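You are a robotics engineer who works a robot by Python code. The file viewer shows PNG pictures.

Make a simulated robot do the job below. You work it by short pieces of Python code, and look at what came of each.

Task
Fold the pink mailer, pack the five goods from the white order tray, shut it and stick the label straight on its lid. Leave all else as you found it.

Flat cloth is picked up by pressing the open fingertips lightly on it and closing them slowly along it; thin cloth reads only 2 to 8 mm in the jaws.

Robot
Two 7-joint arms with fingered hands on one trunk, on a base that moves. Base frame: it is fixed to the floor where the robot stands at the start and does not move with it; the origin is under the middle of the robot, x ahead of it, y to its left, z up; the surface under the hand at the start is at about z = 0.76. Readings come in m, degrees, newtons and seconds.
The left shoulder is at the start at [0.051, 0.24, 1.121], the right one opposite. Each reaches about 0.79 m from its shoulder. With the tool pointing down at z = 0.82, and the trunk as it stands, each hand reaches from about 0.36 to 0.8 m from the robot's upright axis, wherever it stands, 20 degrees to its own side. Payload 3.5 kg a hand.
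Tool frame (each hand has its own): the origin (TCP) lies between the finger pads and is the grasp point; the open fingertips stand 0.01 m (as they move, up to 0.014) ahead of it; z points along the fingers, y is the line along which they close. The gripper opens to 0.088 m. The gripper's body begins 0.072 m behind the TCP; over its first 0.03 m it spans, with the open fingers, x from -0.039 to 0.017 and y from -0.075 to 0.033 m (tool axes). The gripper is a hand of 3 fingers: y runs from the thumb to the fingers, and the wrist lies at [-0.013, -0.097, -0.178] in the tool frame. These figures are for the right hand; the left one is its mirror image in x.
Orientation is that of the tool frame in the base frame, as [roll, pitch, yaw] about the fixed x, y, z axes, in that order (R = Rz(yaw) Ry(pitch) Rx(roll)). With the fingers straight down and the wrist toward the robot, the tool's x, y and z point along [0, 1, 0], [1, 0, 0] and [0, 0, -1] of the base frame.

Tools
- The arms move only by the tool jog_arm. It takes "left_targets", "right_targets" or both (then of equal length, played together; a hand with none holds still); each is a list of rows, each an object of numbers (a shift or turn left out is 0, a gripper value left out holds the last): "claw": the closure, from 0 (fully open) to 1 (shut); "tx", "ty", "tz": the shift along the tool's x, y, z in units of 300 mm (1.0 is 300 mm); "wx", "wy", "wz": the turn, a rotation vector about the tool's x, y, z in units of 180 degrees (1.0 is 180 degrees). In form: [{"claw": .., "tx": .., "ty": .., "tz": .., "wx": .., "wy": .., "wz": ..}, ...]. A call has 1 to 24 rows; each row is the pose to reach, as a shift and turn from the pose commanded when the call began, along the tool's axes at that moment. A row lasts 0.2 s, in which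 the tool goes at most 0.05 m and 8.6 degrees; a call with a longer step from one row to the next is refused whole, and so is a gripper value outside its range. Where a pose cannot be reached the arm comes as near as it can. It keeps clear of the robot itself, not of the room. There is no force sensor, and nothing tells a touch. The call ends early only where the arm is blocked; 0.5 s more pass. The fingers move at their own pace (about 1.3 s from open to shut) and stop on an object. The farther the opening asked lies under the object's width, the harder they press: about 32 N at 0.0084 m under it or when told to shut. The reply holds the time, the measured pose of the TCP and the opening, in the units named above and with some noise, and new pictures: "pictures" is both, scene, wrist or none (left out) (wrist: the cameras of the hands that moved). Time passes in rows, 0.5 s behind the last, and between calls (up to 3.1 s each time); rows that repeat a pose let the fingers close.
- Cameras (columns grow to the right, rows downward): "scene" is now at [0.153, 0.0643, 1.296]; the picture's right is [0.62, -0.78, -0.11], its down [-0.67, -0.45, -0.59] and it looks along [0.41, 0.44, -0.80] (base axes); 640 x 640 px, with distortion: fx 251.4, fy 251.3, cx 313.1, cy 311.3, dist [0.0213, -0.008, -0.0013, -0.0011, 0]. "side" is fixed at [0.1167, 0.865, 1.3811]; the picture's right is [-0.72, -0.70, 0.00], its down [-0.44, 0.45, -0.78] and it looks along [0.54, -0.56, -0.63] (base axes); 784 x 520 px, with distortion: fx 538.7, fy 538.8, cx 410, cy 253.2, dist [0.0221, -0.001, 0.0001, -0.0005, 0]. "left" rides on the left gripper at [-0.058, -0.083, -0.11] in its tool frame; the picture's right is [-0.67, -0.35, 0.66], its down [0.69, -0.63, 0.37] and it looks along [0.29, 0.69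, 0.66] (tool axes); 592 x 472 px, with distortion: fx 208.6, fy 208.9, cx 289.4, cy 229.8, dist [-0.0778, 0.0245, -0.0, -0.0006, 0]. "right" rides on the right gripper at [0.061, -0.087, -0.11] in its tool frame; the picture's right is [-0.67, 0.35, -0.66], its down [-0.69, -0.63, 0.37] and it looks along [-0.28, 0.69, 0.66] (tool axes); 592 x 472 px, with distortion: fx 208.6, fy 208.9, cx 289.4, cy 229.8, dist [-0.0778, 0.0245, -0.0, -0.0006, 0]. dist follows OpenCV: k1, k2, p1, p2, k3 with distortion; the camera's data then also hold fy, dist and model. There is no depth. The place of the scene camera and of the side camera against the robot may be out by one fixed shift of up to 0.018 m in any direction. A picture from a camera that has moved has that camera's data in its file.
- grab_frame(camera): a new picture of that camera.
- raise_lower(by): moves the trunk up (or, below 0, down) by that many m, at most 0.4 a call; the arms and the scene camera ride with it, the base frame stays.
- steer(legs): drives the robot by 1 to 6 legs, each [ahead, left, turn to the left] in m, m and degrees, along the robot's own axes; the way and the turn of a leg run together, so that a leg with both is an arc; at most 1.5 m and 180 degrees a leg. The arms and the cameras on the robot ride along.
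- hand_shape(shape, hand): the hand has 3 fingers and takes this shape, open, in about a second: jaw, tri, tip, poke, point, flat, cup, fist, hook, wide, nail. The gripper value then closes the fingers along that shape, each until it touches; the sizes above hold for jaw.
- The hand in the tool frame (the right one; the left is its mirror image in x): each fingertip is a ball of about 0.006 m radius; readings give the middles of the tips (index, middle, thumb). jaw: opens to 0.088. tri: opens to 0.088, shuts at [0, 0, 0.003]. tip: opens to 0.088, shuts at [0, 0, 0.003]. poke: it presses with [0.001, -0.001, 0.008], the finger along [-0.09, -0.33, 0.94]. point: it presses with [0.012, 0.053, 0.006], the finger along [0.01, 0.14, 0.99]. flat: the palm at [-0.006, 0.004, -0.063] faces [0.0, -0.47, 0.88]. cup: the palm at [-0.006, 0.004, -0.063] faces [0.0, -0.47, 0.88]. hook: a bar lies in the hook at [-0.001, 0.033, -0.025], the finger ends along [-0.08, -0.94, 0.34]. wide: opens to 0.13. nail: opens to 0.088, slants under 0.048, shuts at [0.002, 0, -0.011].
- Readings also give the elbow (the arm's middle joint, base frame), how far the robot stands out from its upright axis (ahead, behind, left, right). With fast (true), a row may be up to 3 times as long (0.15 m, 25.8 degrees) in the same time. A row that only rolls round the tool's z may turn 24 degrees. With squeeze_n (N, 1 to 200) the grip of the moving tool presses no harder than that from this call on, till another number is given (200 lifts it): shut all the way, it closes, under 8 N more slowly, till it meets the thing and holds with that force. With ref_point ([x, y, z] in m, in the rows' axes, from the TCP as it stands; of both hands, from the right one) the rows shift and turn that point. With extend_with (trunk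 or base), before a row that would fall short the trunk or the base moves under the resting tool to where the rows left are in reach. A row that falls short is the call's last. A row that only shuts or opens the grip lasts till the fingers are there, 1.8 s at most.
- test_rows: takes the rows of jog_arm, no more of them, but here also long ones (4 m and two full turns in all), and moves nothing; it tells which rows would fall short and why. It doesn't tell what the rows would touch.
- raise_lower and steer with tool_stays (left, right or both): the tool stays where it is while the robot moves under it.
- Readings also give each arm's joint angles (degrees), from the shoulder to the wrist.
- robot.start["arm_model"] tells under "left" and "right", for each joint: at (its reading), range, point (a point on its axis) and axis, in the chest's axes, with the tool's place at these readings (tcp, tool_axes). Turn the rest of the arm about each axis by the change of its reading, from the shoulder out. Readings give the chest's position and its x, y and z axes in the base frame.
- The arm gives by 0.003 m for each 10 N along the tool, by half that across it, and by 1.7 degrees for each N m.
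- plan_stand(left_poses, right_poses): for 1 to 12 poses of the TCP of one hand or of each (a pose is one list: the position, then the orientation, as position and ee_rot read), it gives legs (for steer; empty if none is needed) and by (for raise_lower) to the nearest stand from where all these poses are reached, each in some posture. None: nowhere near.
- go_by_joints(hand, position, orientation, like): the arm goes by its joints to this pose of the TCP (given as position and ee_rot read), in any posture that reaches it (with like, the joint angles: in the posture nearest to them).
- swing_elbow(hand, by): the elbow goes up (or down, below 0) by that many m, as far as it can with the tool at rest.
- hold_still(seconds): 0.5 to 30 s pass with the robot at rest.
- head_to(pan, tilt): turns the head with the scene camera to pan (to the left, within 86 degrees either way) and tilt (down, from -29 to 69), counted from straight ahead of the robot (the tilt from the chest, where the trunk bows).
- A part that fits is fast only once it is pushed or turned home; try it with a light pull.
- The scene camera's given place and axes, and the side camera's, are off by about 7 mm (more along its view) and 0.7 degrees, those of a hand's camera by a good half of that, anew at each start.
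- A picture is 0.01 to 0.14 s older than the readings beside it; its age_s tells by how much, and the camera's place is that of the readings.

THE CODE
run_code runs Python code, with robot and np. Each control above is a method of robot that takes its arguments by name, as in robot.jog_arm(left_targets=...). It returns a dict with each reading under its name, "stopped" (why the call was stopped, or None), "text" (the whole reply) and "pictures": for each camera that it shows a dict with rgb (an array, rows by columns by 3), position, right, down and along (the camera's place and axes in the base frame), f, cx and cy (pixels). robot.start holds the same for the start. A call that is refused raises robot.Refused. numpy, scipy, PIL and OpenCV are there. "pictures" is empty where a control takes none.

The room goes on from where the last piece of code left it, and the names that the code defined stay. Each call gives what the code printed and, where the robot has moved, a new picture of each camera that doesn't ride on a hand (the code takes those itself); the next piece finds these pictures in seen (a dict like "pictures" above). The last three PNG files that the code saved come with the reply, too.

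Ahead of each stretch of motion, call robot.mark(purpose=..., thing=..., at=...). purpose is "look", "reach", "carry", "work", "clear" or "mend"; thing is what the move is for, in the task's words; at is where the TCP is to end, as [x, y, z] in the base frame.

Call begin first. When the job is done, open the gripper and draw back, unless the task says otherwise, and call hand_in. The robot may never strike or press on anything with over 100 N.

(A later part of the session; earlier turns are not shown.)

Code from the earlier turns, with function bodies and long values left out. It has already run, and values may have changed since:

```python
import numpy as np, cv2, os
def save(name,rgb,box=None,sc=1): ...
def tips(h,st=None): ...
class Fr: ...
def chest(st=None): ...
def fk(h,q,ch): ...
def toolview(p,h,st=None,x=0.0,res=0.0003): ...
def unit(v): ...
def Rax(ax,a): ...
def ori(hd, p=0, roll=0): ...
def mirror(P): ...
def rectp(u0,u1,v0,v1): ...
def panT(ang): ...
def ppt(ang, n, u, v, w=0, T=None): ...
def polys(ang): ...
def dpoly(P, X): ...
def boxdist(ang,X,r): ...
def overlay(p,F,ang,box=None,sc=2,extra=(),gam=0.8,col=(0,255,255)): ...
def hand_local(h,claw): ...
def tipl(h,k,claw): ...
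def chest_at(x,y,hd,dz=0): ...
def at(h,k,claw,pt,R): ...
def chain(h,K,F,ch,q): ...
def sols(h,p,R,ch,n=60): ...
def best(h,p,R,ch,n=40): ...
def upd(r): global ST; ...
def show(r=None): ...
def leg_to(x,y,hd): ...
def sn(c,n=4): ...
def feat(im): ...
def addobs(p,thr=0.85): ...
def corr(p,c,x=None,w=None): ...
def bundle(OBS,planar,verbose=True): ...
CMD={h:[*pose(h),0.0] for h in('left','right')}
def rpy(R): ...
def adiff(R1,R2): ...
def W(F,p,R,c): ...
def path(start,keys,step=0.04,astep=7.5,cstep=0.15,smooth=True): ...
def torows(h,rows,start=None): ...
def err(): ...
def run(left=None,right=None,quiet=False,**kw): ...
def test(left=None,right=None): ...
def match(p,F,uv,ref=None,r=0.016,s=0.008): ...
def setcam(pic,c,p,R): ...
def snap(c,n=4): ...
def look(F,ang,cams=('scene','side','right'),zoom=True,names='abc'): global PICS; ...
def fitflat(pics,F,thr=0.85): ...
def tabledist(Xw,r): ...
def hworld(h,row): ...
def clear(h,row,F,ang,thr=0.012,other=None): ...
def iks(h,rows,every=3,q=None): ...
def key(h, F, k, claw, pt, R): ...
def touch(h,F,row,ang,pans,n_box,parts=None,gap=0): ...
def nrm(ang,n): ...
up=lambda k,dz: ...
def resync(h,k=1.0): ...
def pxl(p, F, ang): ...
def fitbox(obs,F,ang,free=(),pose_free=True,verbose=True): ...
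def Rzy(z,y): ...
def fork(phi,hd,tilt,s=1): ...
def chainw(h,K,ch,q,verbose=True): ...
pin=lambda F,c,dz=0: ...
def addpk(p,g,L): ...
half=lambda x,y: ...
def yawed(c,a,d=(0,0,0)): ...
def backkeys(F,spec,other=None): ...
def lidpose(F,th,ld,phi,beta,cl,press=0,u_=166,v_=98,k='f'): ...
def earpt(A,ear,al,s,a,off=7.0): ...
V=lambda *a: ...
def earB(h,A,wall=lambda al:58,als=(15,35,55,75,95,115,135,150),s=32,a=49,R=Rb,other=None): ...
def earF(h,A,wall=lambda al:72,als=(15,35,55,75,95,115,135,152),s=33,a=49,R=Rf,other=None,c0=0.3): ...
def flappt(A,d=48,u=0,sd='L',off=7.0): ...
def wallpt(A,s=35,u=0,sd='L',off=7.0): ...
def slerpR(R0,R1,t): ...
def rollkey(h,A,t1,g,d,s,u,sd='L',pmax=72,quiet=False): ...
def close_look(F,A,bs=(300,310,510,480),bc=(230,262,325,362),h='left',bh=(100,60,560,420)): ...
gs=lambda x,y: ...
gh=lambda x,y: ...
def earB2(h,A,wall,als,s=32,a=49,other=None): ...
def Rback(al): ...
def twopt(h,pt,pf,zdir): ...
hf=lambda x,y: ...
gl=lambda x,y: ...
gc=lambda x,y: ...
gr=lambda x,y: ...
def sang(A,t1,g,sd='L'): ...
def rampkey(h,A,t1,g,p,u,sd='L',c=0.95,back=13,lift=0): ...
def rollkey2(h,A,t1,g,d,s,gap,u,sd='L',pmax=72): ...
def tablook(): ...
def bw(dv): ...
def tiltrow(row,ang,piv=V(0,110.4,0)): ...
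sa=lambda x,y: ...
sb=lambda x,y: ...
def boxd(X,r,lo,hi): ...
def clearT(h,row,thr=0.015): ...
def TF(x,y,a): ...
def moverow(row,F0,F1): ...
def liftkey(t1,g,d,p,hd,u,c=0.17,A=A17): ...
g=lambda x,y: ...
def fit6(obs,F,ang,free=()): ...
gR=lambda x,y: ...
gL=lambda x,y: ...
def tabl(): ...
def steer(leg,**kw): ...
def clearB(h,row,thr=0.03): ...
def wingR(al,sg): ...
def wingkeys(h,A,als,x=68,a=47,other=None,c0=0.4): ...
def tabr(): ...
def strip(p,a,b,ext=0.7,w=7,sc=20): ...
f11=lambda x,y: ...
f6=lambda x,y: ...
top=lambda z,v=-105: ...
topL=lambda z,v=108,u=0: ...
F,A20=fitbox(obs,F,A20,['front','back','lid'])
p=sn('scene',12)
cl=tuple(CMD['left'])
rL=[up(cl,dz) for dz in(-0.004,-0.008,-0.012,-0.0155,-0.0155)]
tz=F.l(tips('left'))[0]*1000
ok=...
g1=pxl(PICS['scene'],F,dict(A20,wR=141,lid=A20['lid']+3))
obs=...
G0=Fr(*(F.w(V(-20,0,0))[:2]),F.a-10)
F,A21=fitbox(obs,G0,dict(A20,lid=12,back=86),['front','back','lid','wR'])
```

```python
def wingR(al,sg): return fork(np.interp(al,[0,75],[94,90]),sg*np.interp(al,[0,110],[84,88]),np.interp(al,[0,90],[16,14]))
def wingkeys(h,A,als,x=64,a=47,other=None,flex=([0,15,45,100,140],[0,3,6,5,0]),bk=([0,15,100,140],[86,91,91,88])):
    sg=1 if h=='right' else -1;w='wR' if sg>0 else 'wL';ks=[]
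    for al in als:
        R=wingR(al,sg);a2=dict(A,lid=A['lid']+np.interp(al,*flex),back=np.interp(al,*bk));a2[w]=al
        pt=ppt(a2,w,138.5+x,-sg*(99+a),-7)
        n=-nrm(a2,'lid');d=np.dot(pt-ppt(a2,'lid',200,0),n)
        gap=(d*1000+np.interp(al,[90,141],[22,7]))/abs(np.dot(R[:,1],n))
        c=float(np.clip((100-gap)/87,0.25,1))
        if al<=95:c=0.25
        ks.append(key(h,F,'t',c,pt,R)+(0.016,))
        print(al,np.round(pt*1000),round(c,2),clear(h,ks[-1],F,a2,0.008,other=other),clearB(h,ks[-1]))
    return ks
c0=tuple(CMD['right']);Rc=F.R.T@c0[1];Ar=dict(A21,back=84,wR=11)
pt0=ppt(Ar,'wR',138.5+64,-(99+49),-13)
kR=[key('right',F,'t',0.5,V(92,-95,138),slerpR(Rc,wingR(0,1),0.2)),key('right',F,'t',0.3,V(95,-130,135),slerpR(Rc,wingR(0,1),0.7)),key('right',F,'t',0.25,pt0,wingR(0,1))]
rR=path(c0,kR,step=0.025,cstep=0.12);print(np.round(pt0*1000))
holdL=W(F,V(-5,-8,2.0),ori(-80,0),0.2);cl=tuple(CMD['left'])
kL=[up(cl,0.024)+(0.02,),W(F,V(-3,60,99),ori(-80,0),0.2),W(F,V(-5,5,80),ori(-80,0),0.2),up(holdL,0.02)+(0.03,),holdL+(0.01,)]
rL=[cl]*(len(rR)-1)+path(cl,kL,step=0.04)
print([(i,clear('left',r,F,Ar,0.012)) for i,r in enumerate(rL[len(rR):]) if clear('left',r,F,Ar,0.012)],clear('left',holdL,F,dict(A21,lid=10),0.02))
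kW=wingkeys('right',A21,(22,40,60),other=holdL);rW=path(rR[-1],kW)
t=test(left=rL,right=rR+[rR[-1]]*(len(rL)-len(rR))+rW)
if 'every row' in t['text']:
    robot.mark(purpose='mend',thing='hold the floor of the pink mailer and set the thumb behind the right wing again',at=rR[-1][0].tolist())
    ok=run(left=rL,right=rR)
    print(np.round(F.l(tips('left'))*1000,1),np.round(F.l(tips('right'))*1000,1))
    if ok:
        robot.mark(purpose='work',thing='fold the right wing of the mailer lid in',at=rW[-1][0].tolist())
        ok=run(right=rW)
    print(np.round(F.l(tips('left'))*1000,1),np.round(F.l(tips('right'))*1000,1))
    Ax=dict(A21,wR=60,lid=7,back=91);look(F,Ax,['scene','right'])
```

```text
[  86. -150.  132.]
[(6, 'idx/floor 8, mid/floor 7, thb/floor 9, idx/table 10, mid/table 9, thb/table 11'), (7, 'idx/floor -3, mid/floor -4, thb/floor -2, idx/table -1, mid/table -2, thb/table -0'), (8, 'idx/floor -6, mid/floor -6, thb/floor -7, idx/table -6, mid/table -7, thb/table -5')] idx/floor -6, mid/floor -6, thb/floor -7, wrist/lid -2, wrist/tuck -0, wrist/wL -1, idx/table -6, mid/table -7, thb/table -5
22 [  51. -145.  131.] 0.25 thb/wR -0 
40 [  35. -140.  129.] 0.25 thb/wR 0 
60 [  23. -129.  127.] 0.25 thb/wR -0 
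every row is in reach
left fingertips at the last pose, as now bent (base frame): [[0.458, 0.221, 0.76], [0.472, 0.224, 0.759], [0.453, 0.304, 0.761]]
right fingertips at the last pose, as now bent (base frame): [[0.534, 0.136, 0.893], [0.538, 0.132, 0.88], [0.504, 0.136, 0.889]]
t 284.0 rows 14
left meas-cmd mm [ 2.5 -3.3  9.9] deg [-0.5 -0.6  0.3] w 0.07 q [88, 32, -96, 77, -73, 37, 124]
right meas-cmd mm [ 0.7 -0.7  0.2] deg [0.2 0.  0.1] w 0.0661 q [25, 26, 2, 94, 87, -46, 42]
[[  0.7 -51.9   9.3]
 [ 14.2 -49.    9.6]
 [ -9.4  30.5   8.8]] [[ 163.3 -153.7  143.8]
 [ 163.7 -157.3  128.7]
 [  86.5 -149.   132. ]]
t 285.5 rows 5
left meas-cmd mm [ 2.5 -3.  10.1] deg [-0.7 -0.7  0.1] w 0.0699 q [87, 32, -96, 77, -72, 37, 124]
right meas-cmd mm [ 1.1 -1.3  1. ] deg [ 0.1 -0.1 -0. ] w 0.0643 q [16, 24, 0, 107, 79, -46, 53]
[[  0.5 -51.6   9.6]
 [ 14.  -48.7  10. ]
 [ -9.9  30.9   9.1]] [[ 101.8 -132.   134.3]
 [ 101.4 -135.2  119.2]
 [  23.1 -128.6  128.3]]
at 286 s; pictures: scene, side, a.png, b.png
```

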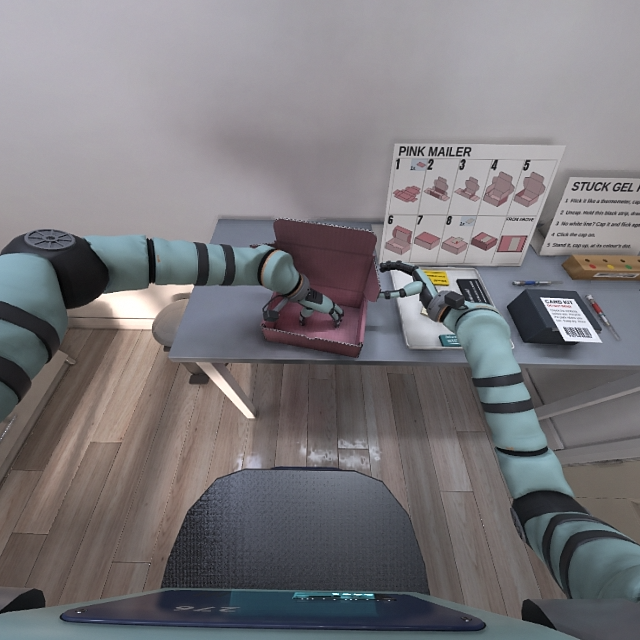

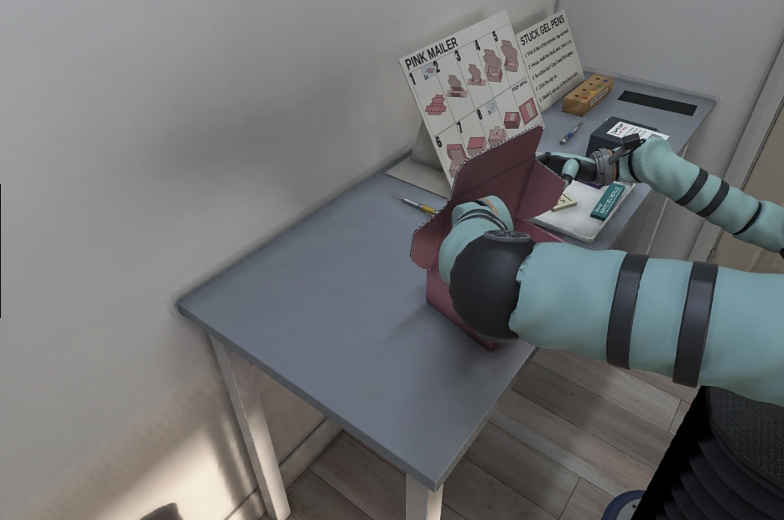

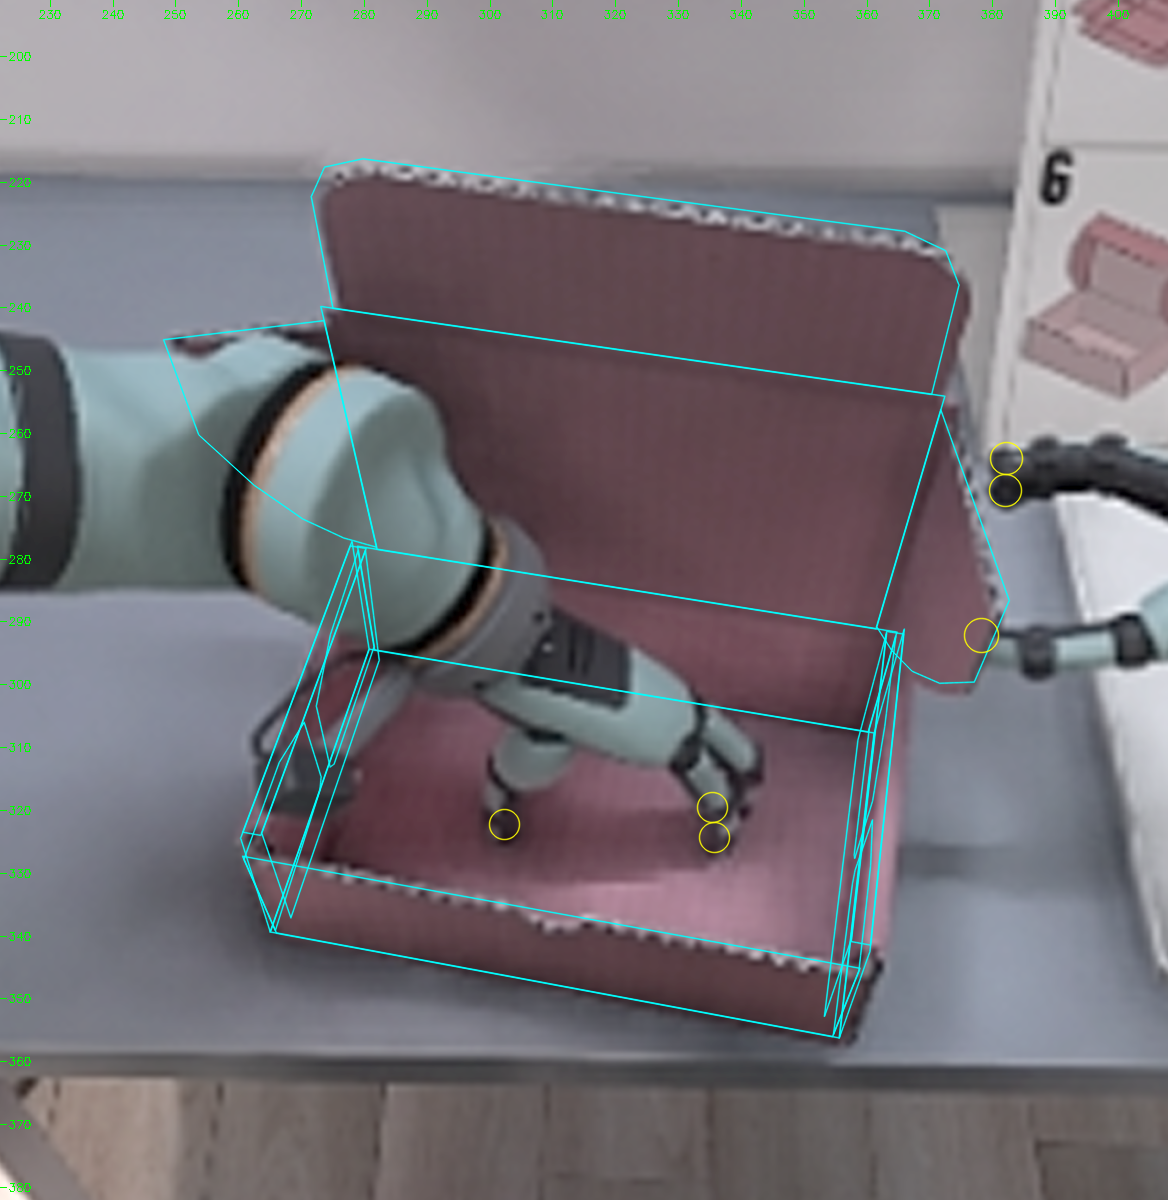

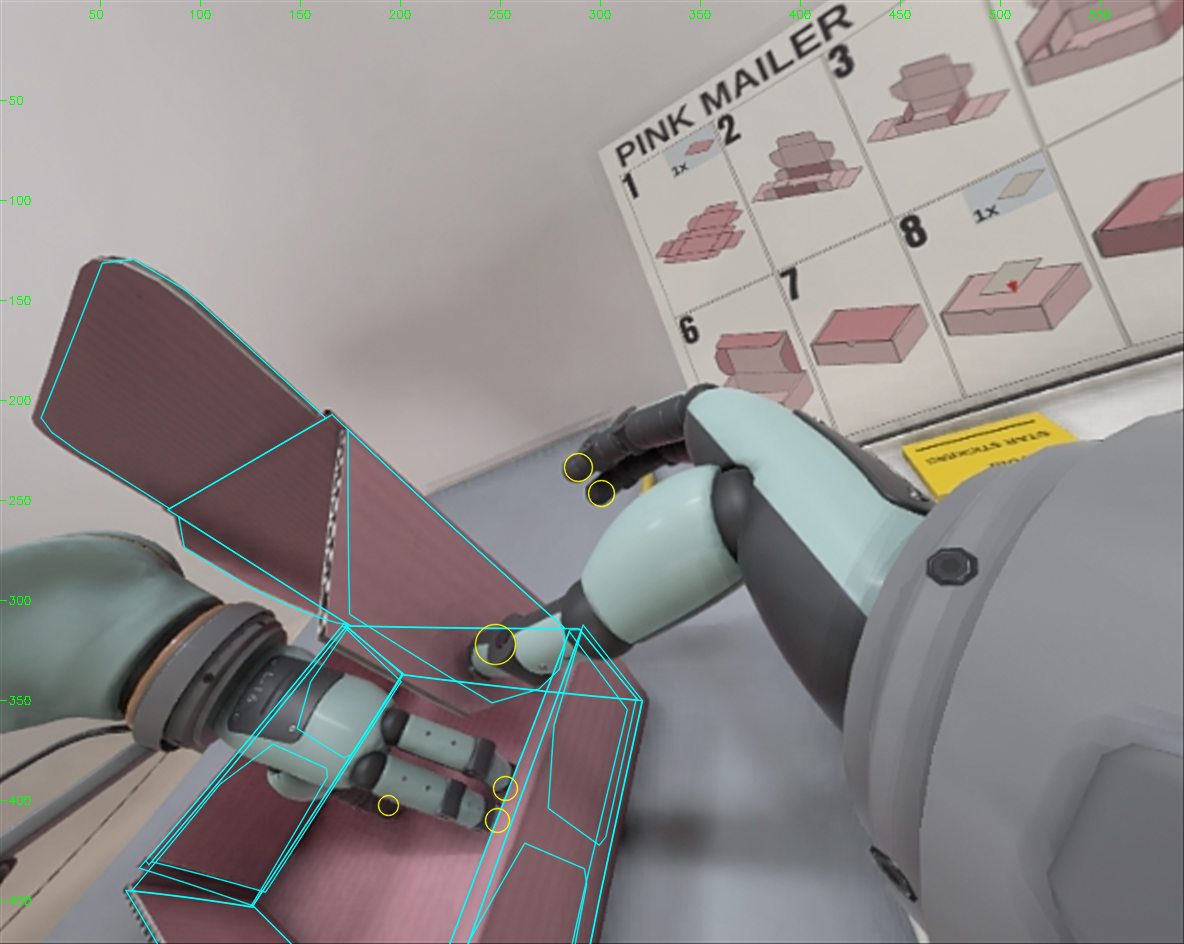

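```python
F=Fr(*(F.w(V(-1,-2,0))[:2]),F.a);B17=F
kW=wingkeys('right',A21,(78,95,115,130,142),other=holdL);rW=path(tuple(CMD['right']),kW)
robot.mark(purpose='work',thing='fold the right wing of the mailer lid in',at=rW[-1][0].tolist())
ok=run(right=rW)
print(np.round(F.l(tips('left'))*1000,1),np.round(F.l(tips('right'))*1000,1))
Ax=dict(A21,wR=142,lid=2,back=88);look(F,Ax,['scene','right'])
```

```text
78 [  16. -116.  126.] 0.25 thb/wR 0 
95 [  13. -102.  126.] 0.25 thb/wR -0 
115 [ 20. -85. 129.] 0.46 idx/lid 8, mid/lid 7, thb/wR 0 
130 [ 29. -74. 132.] 0.57 idx/lid 3, mid/lid 3, idx/wR 7, thb/wR -0 
142 [ 39. -66. 133.] 0.67 idx/lid -0, mid/lid 0, idx/wR 7, thb/wR -0 
t 287.3 rows 5
left meas-cmd mm [ 0.9 -1.5  9.7] deg [-0.6 -0.6  0.4] w 0.0699 q [88, 32, -96, 77, -72, 37, 124]
right meas-cmd mm [0.  0.1 0.9] deg [ 0.  -0.1  0.3] w 0.0378 q [20, 17, -5, 106, 69, -48, 60]
[[  0.1 -48.2   9.2]
 [ 13.4 -46.3   9.8]
 [-10.1  32.4   7.9]] [[ 81.9 -65.8 139.1]
 [ 81.3 -69.3 126.5]
 [ 30.7 -67.4 134.4]]
at 288 s; pictures: scene, side, a.png, b.png
```

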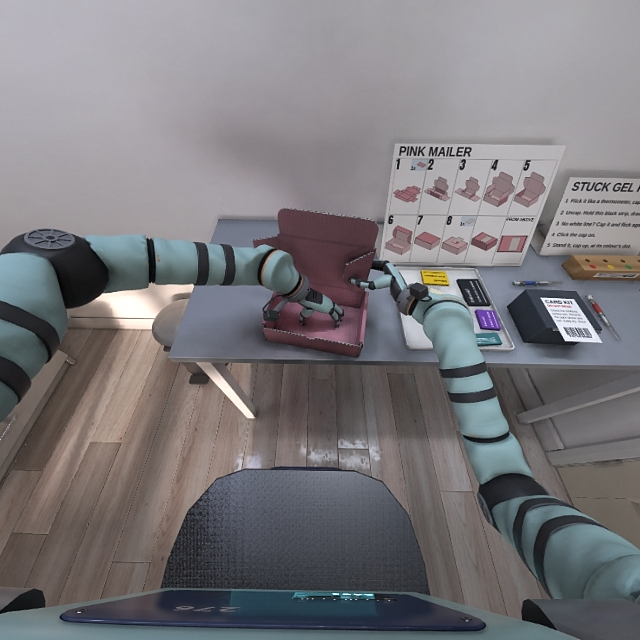

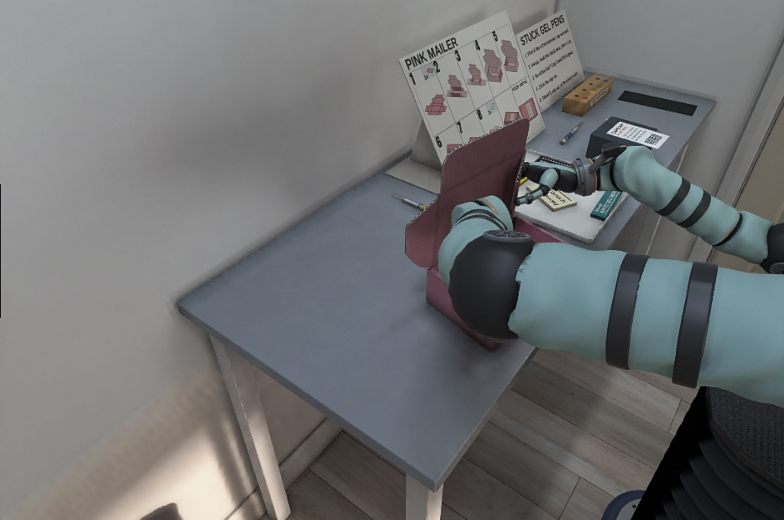

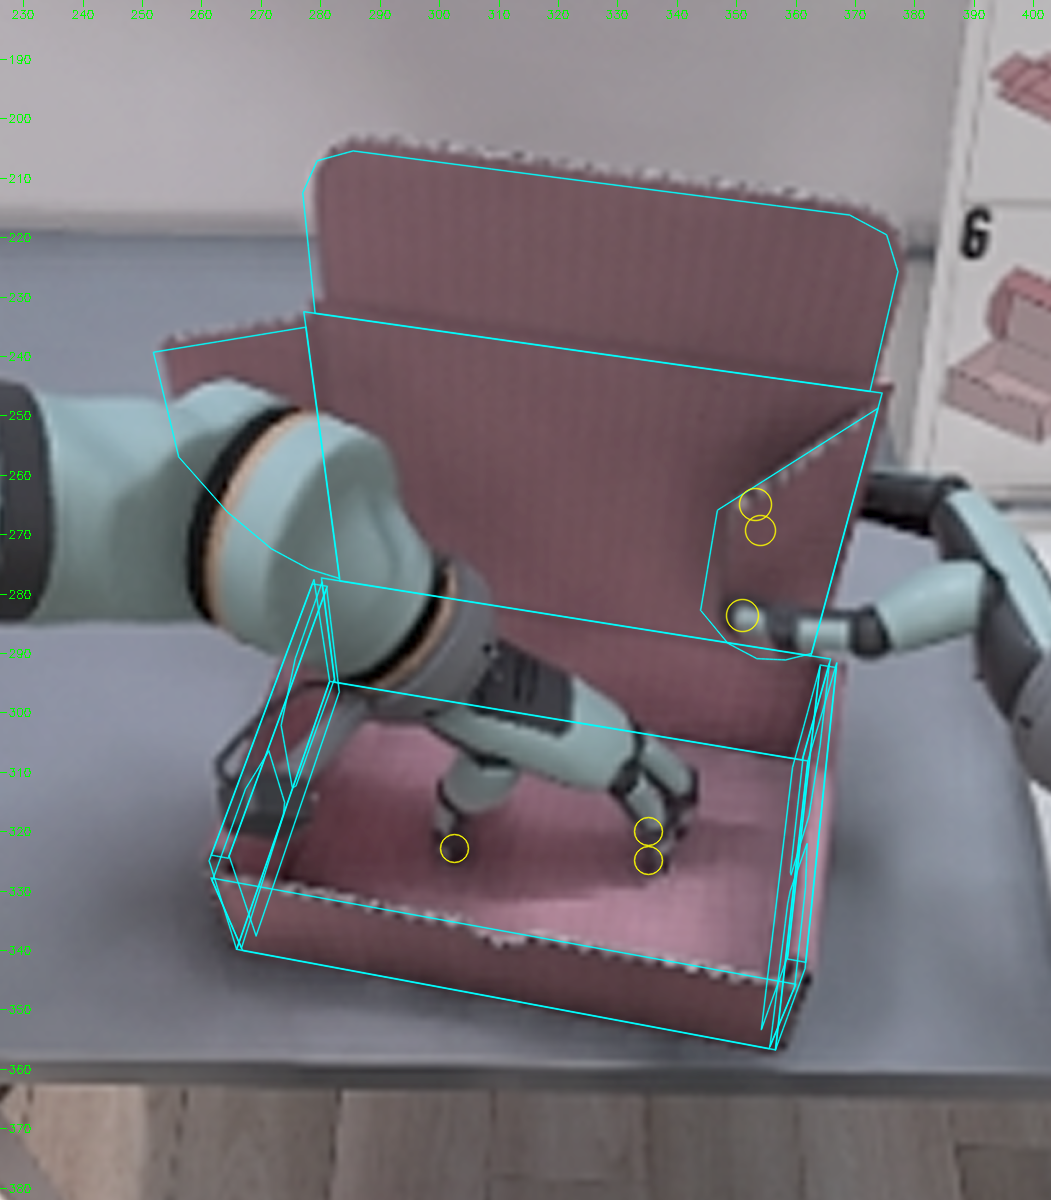

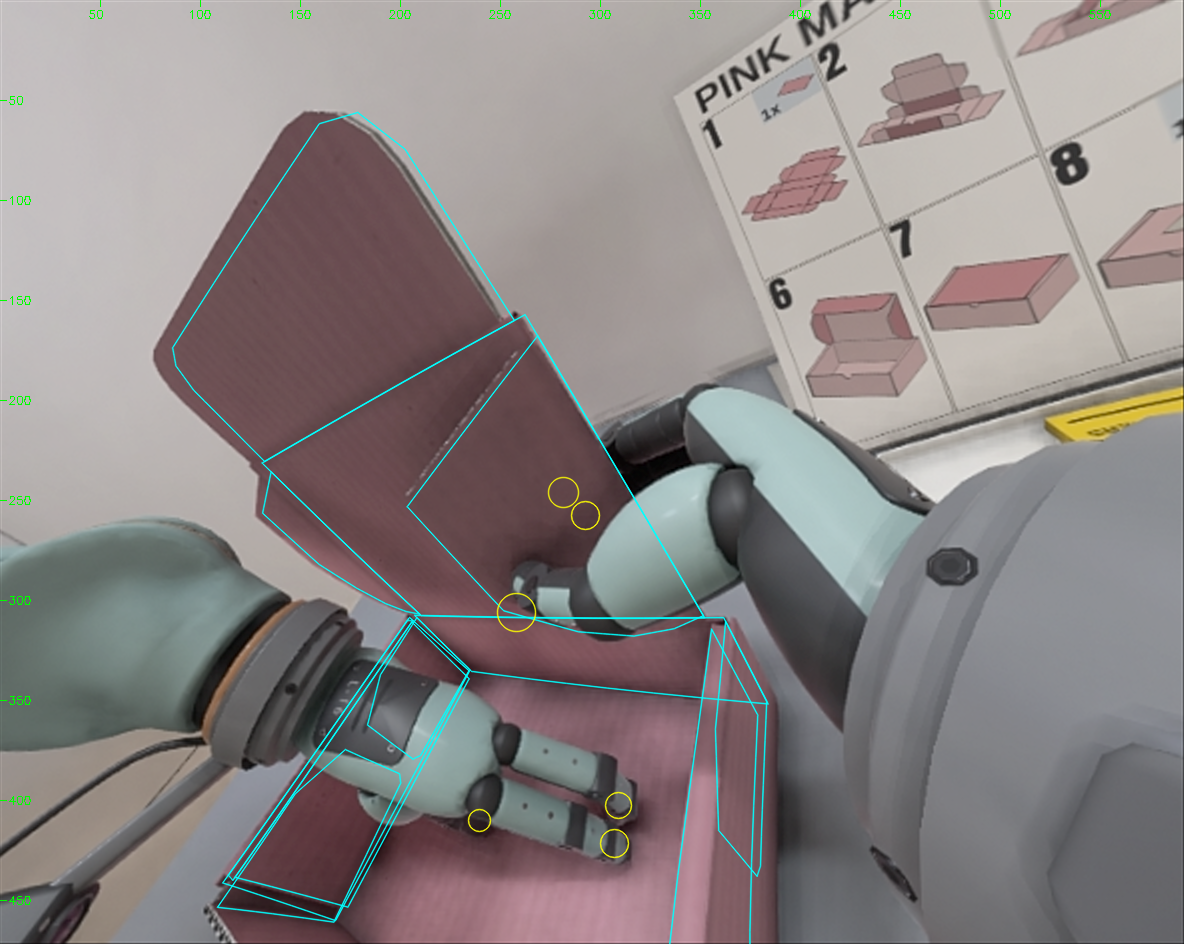

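```python
A22=dict(A21,back=84,lid=2,wR=76,wL=0)
c0=tuple(CMD['right']);Rc=F.R.T@c0[1];Rd=ori(12,0)
holdR=W(F,V(2,-18,2.0),Rd,0.2)
kR=[key('right',F,'t',0.42,V(20,-86,132),Rc)+(0.02,),key('right',F,'t',0.25,V(17,-122,132),Rc)+(0.025,),key('right',F,'t',0.3,V(-8,-168,135),Rc),W(F,V(-28,-172,130),slerpR(Rc,Rd,0.35),0.45),W(F,V(-46,-112,112),slerpR(Rc,Rd,0.8),0.5),W(F,V(-16,-38,98),Rd,0.3),up(holdR,0.05),up(holdR,0.018)+(0.03,),holdR+(0.01,)]
rR=path(c0,kR,step=0.04)
cl=tuple(CMD['left']);Rc=F.R.T@cl[1]
def wingR(al,sg): return fork(np.interp(al,[0,75],[94,90]),sg*np.interp(al,[0,110],[84 if sg>0 else 76,88 if sg>0 else 86]),np.interp(al,[0,90],[16,14]))
Rw0=wingR(0,-1);pt0=ppt(A22,'wL',138.5+64,99+49,-15)
kL=[up(cl,0.05),W(F,V(-8,25,100),Rc,0.3),W(F,V(-8,112,112),slerpR(Rc,Rw0,0.12),0.4),key('left',F,'t',0.42,V(4,210,128),slerpR(Rc,Rw0,0.45)),key('left',F,'t',0.3,V(50,220,135),slerpR(Rc,Rw0,0.8)),key('left',F,'t',0.25,pt0+V(3,40,0),Rw0),key('left',F,'t',0.25,pt0,Rw0)+(0.025,)]
rL=[cl]*3+path(cl,kL,step=0.04)
for i in range(max(len(rL),len(rR))):
    r=rR[min(i,len(rR)-1)];l=rL[min(i,len(rL)-1)]
    print(i,np.round(F.l(r[0])*1000),clear('right',r,F,A22,0.012,other=l) if i<len(rR)-3 else '','|',np.round(F.l(l[0])*1000),clear('left',l,F,A22,0.012) if i>2 else '')
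kW=wingkeys('left',dict(A22,lid=2),(22,40,60,78,95,115,130,142),other=holdR);rW=path(rL[-1],kW)
q=iks('left',rL+rW,3);q=iks('right',rR,4)
t=test(left=rL+rW,right=rR)
```

```text
0 [ 53. -79. 133.] idx/lid -8, mid/lid -7, idx/wR -7, mid/wR 0, thb/wR -9 | [-4. -6.  2.] 
1 [ 52. -95. 133.] idx/lid -4, mid/lid -2, idx/wR -4, mid/wR -1, thb/wR -6 | [-4. -6.  2.] 
2 [  56. -121.  133.] thb/wR 2 | [-4. -6.  2.] 
3 [  41. -160.  135.]  | [-4. -6. 41.] 
4 [  19. -171.  136.]  | [-6.  3. 79.] 
5 [  -0. -172.  134.]  | [ -8.  31. 102.] 
6 [ -17. -172.  132.]  | [ -9.  72. 107.] 
7 [ -27. -172.  130.]  | [ -8. 110. 112.] 
8 [ -33. -168.  128.]  | [ -5. 133. 118.] 
9 [ -38. -159.  124.]  | [  1. 152. 124.] 
10 [ -42. -144.  120.]  | [  9. 168. 131.] 
11 [ -45. -126.  116.]  | [ 18. 182. 136.] 
12 [ -45. -105.  111.]  | [ 27. 191. 140.] 
13 [-30. -65. 105.]  | [ 36. 198. 142.] 
14 [-13. -34.  94.]  | [ 46. 205. 143.] 
15 [  2. -18.  56.]  | [ 57. 211. 145.] 
16 [  2. -18.  24.]  | [ 68. 215. 146.] 
17 [  2. -18.   9.]  | [ 81. 217. 146.] 
18 [  2. -18.   2.]  | [ 98. 217. 145.] 
19 [  2. -18.   2.]  | [120. 211. 141.] 
20 [  2. -18.   2.]  | [136. 201. 137.] 
21 [  2. -18.   2.]  | [138. 185. 137.] 
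22 [  2. -18.   2.]  | [135. 157. 137.] thb/wL 6
22 [ 51. 145. 131.] 0.25 thb/wL 0 
40 [ 35. 140. 129.] 0.25 thb/wL 0 
60 [ 23. 129. 127.] 0.25 thb/wL -0 
78 [ 16. 116. 126.] 0.25 thb/wL -0 
95 [ 13. 102. 126.] 0.25 thb/wL -0 
115 [ 20.  85. 129.] 0.45 idx/lid 8, mid/lid 7, thb/wL -0 
130 [ 29.  74. 132.] 0.56 idx/lid 3, mid/lid 3, idx/wL 6, thb/wL -0 
142 [ 38.  66. 133.] 0.67 idx/lid -0, mid/lid 0, idx/wL 6, thb/wL -0 
  ik 0 0.0 [86, 31, -95, 75, -72, 39, 121]
  ik 3 0.0 [91, 34, -95, 80, -72, 40, 124]
  ik 6 0.0 [91, 51, -90, 89, -65, 47, 119]
  ik 9 0.0 [80, 60, -81, 83, -51, 53, 109]
  ik 12 0.0 [73, 61, -74, 73, -39, 57, 110]
  ik 15 0.0 [68, 59, -69, 67, -28, 54, 117]
  ik 18 0.0 [64, 54, -65, 61, -17, 45, 127]
  ik 21 0.0 [62, 47, -61, 60, -9, 31, 136]
  ik 24 0.0 [58, 51, -60, 74, -6, 21, 138]
  ik 27 0.0 [55, 55, -61, 84, -5, 18, 140]
  ik 30 0.0 [57, 53, -64, 87, -4, 16, 143]
  ik 32 0.0 [60, 50, -66, 86, -4, 13, 144]
  ik 0 0.0 [19, 18, -4, 107, 70, -48, 59]
  ik 4 0.0 [9, 31, 3, 115, 84, -50, 55]
  ik 8 0.0 [11, 41, -4, 132, 67, -73, 77]
  ik 12 0.0 [35, 38, -30, 132, 62, -114, 101]
  ik 16 0.0 [49, 24, -50, 103, 47, -107, 96]
  ik 18 0.1 [48, 24, -52, 100, 44, -102, 96]
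every row is in reach
left fingertips at the last pose, as now bent (base frame): [[0.566, 0.331, 0.901], [0.566, 0.334, 0.887], [0.484, 0.331, 0.894]]
right fingertips at the last pose, as now bent (base frame): [[0.477, 0.258, 0.759], [0.48, 0.244, 0.759], [0.446, 0.248, 0.76]]
at 288 s; pictures: scene, side
```

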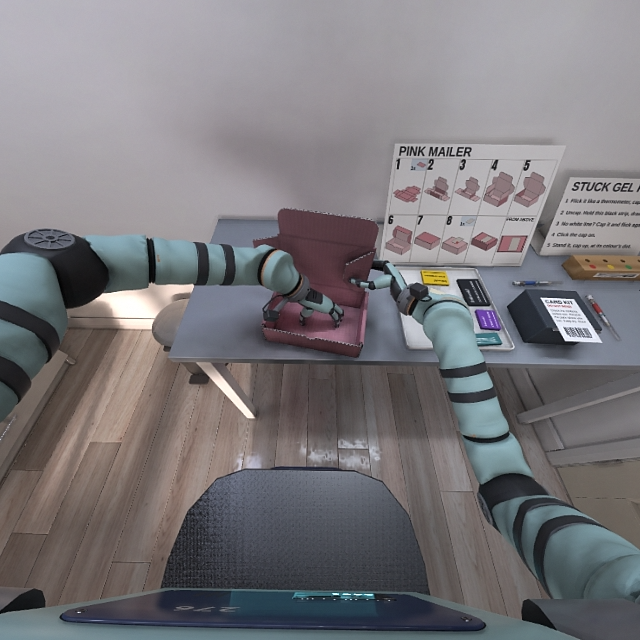

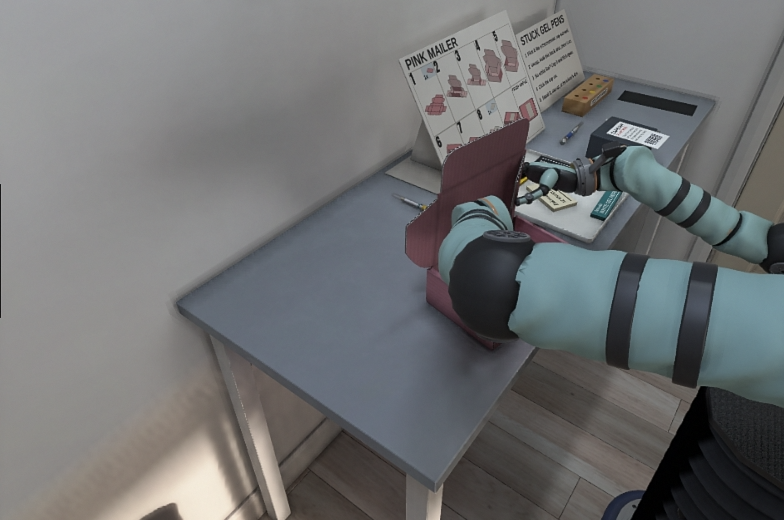

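```python
rL=[cl]+rL
robot.mark(purpose='reach',thing='left wing of the mailer lid (right hand goes to hold the floor)',at=rL[-1][0].tolist())
ok=run(left=rL,right=rR,squeeze_n=10)
print(np.round(F.l(tips('left'))*1000,1),np.round(F.l(tips('right'))*1000,1))
look(F,A22,['scene','left','right'])
```

```text
t 294.4 rows 24
left meas-cmd mm [ 0.9 -0.1  1.6] deg [ 0.1 -0.2  0.2] w 0.0682 q [62, 47, -61, 67, -7, 23, 137]
right meas-cmd mm [ 1.1 -0.3  9.4] deg [ 0.  -0.2 -0.3] w 0.071 q [48, 24, -50, 102, 44, -105, 96]
[[174.1 160.  147.9]
 [175.4 165.4 133.8]
 [ 97.4 146.3 132.9]] [[ 39.8  -5.5   7.7]
 [ 44.3 -19.6   9.8]
 [-36.9 -26.9   8.4]]
at 294 s; pictures: scene, side, a.png, b.png, c.png
```

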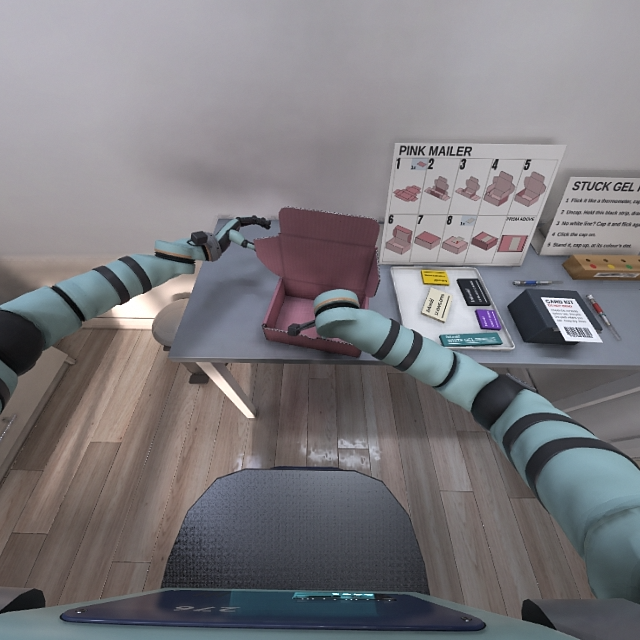

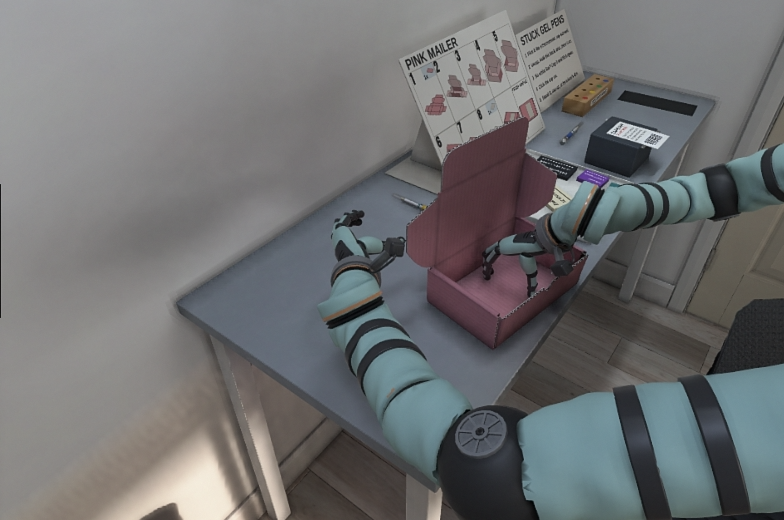

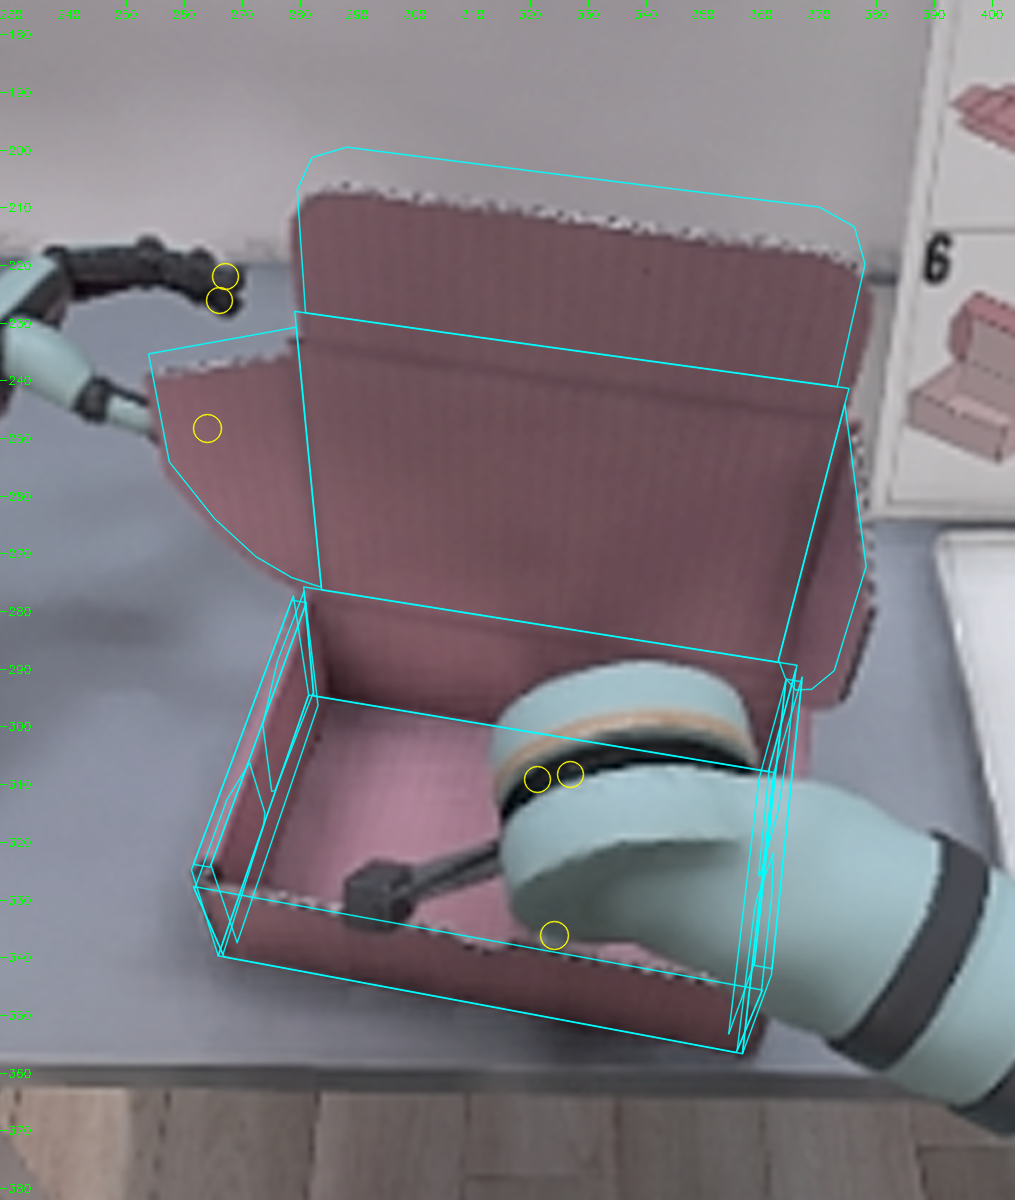

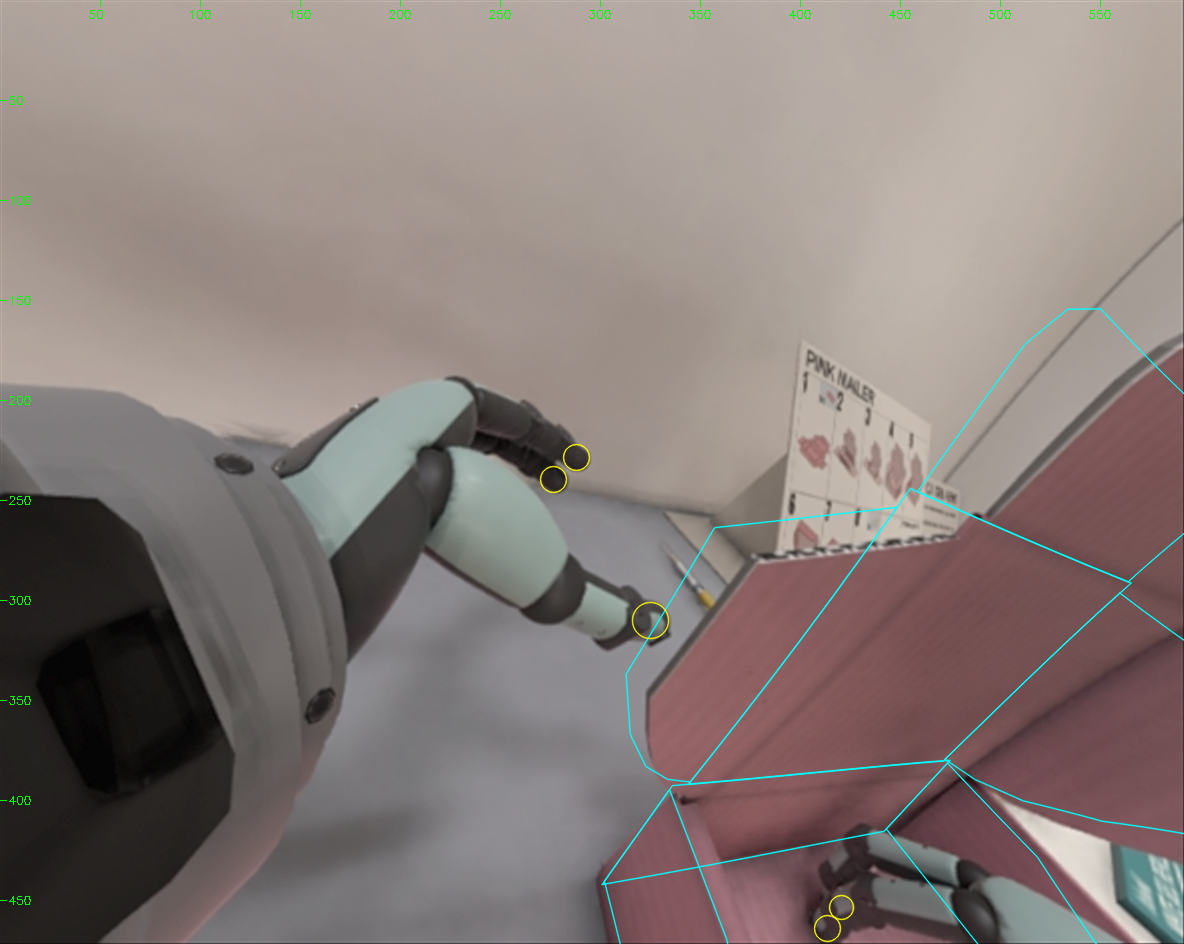

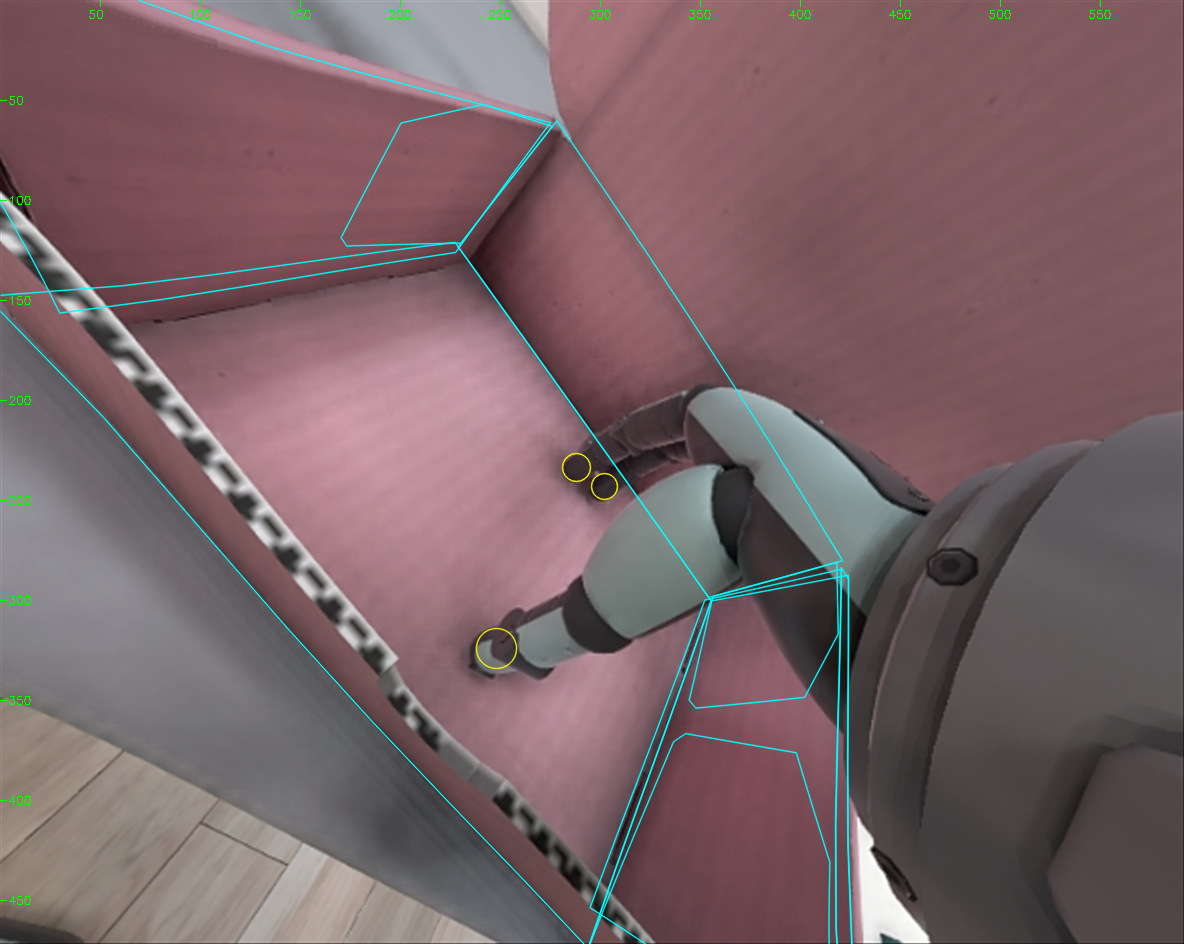

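```python
kW=wingkeys('left',dict(A22,lid=2),(10,25,42,60,78,95,115,130,143),a=46,other=holdR);rW=path(tuple(CMD['left']),kW)
robot.mark(purpose='work',thing='fold the left wing of the mailer lid in',at=rW[-1][0].tolist())
ok=run(left=rW)
print(np.round(F.l(tips('left'))*1000,1),np.round(F.l(tips('right'))*1000,1))
Ax=dict(A22,wL=143,lid=2,back=88);look(F,Ax,['scene','side','left'])
```

```text
10 [ 66. 146. 133.] 0.25 thb/wL -0 
25 [ 49. 144. 131.] 0.25 thb/wL -0 
42 [ 34. 138. 128.] 0.25 thb/wL 0 
60 [ 24. 128. 127.] 0.25 thb/wL 0 
78 [ 17. 115. 126.] 0.25 thb/wL -0 
95 [ 14. 102. 126.] 0.25 thb/wL -0 
115 [ 21.  86. 129.] 0.46 idx/lid 8, mid/lid 7, thb/wL -0 
130 [ 30.  75. 132.] 0.57 idx/lid 3, mid/lid 3, idx/wL 6, thb/wL -0 
143 [ 40.  66. 133.] 0.69 idx/lid -0, mid/lid 0, idx/wL 7, thb/wL -0 
t 296.9 rows 10
left meas-cmd mm [-0.2 -0.7  3. ] deg [ 0.1 -0.2  0. ] w 0.0384 q [61, 50, -67, 88, -1, 12, 143]
right meas-cmd mm [ 0.8 -0.   9.4] deg [-0.  -0.4 -0.2] w 0.0695 q [48, 24, -50, 102, 44, -105, 96]
[[ 85.2  67.5 142. ]
 [ 86.5  70.2 127.8]
 [ 37.   65.7 136.1]] [[ 39.1  -6.1   9.4]
 [ 43.8 -20.    8.3]
 [-37.2 -26.7   8.2]]
at 297 s; pictures: scene, side, a.png, b.png, c.png
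```

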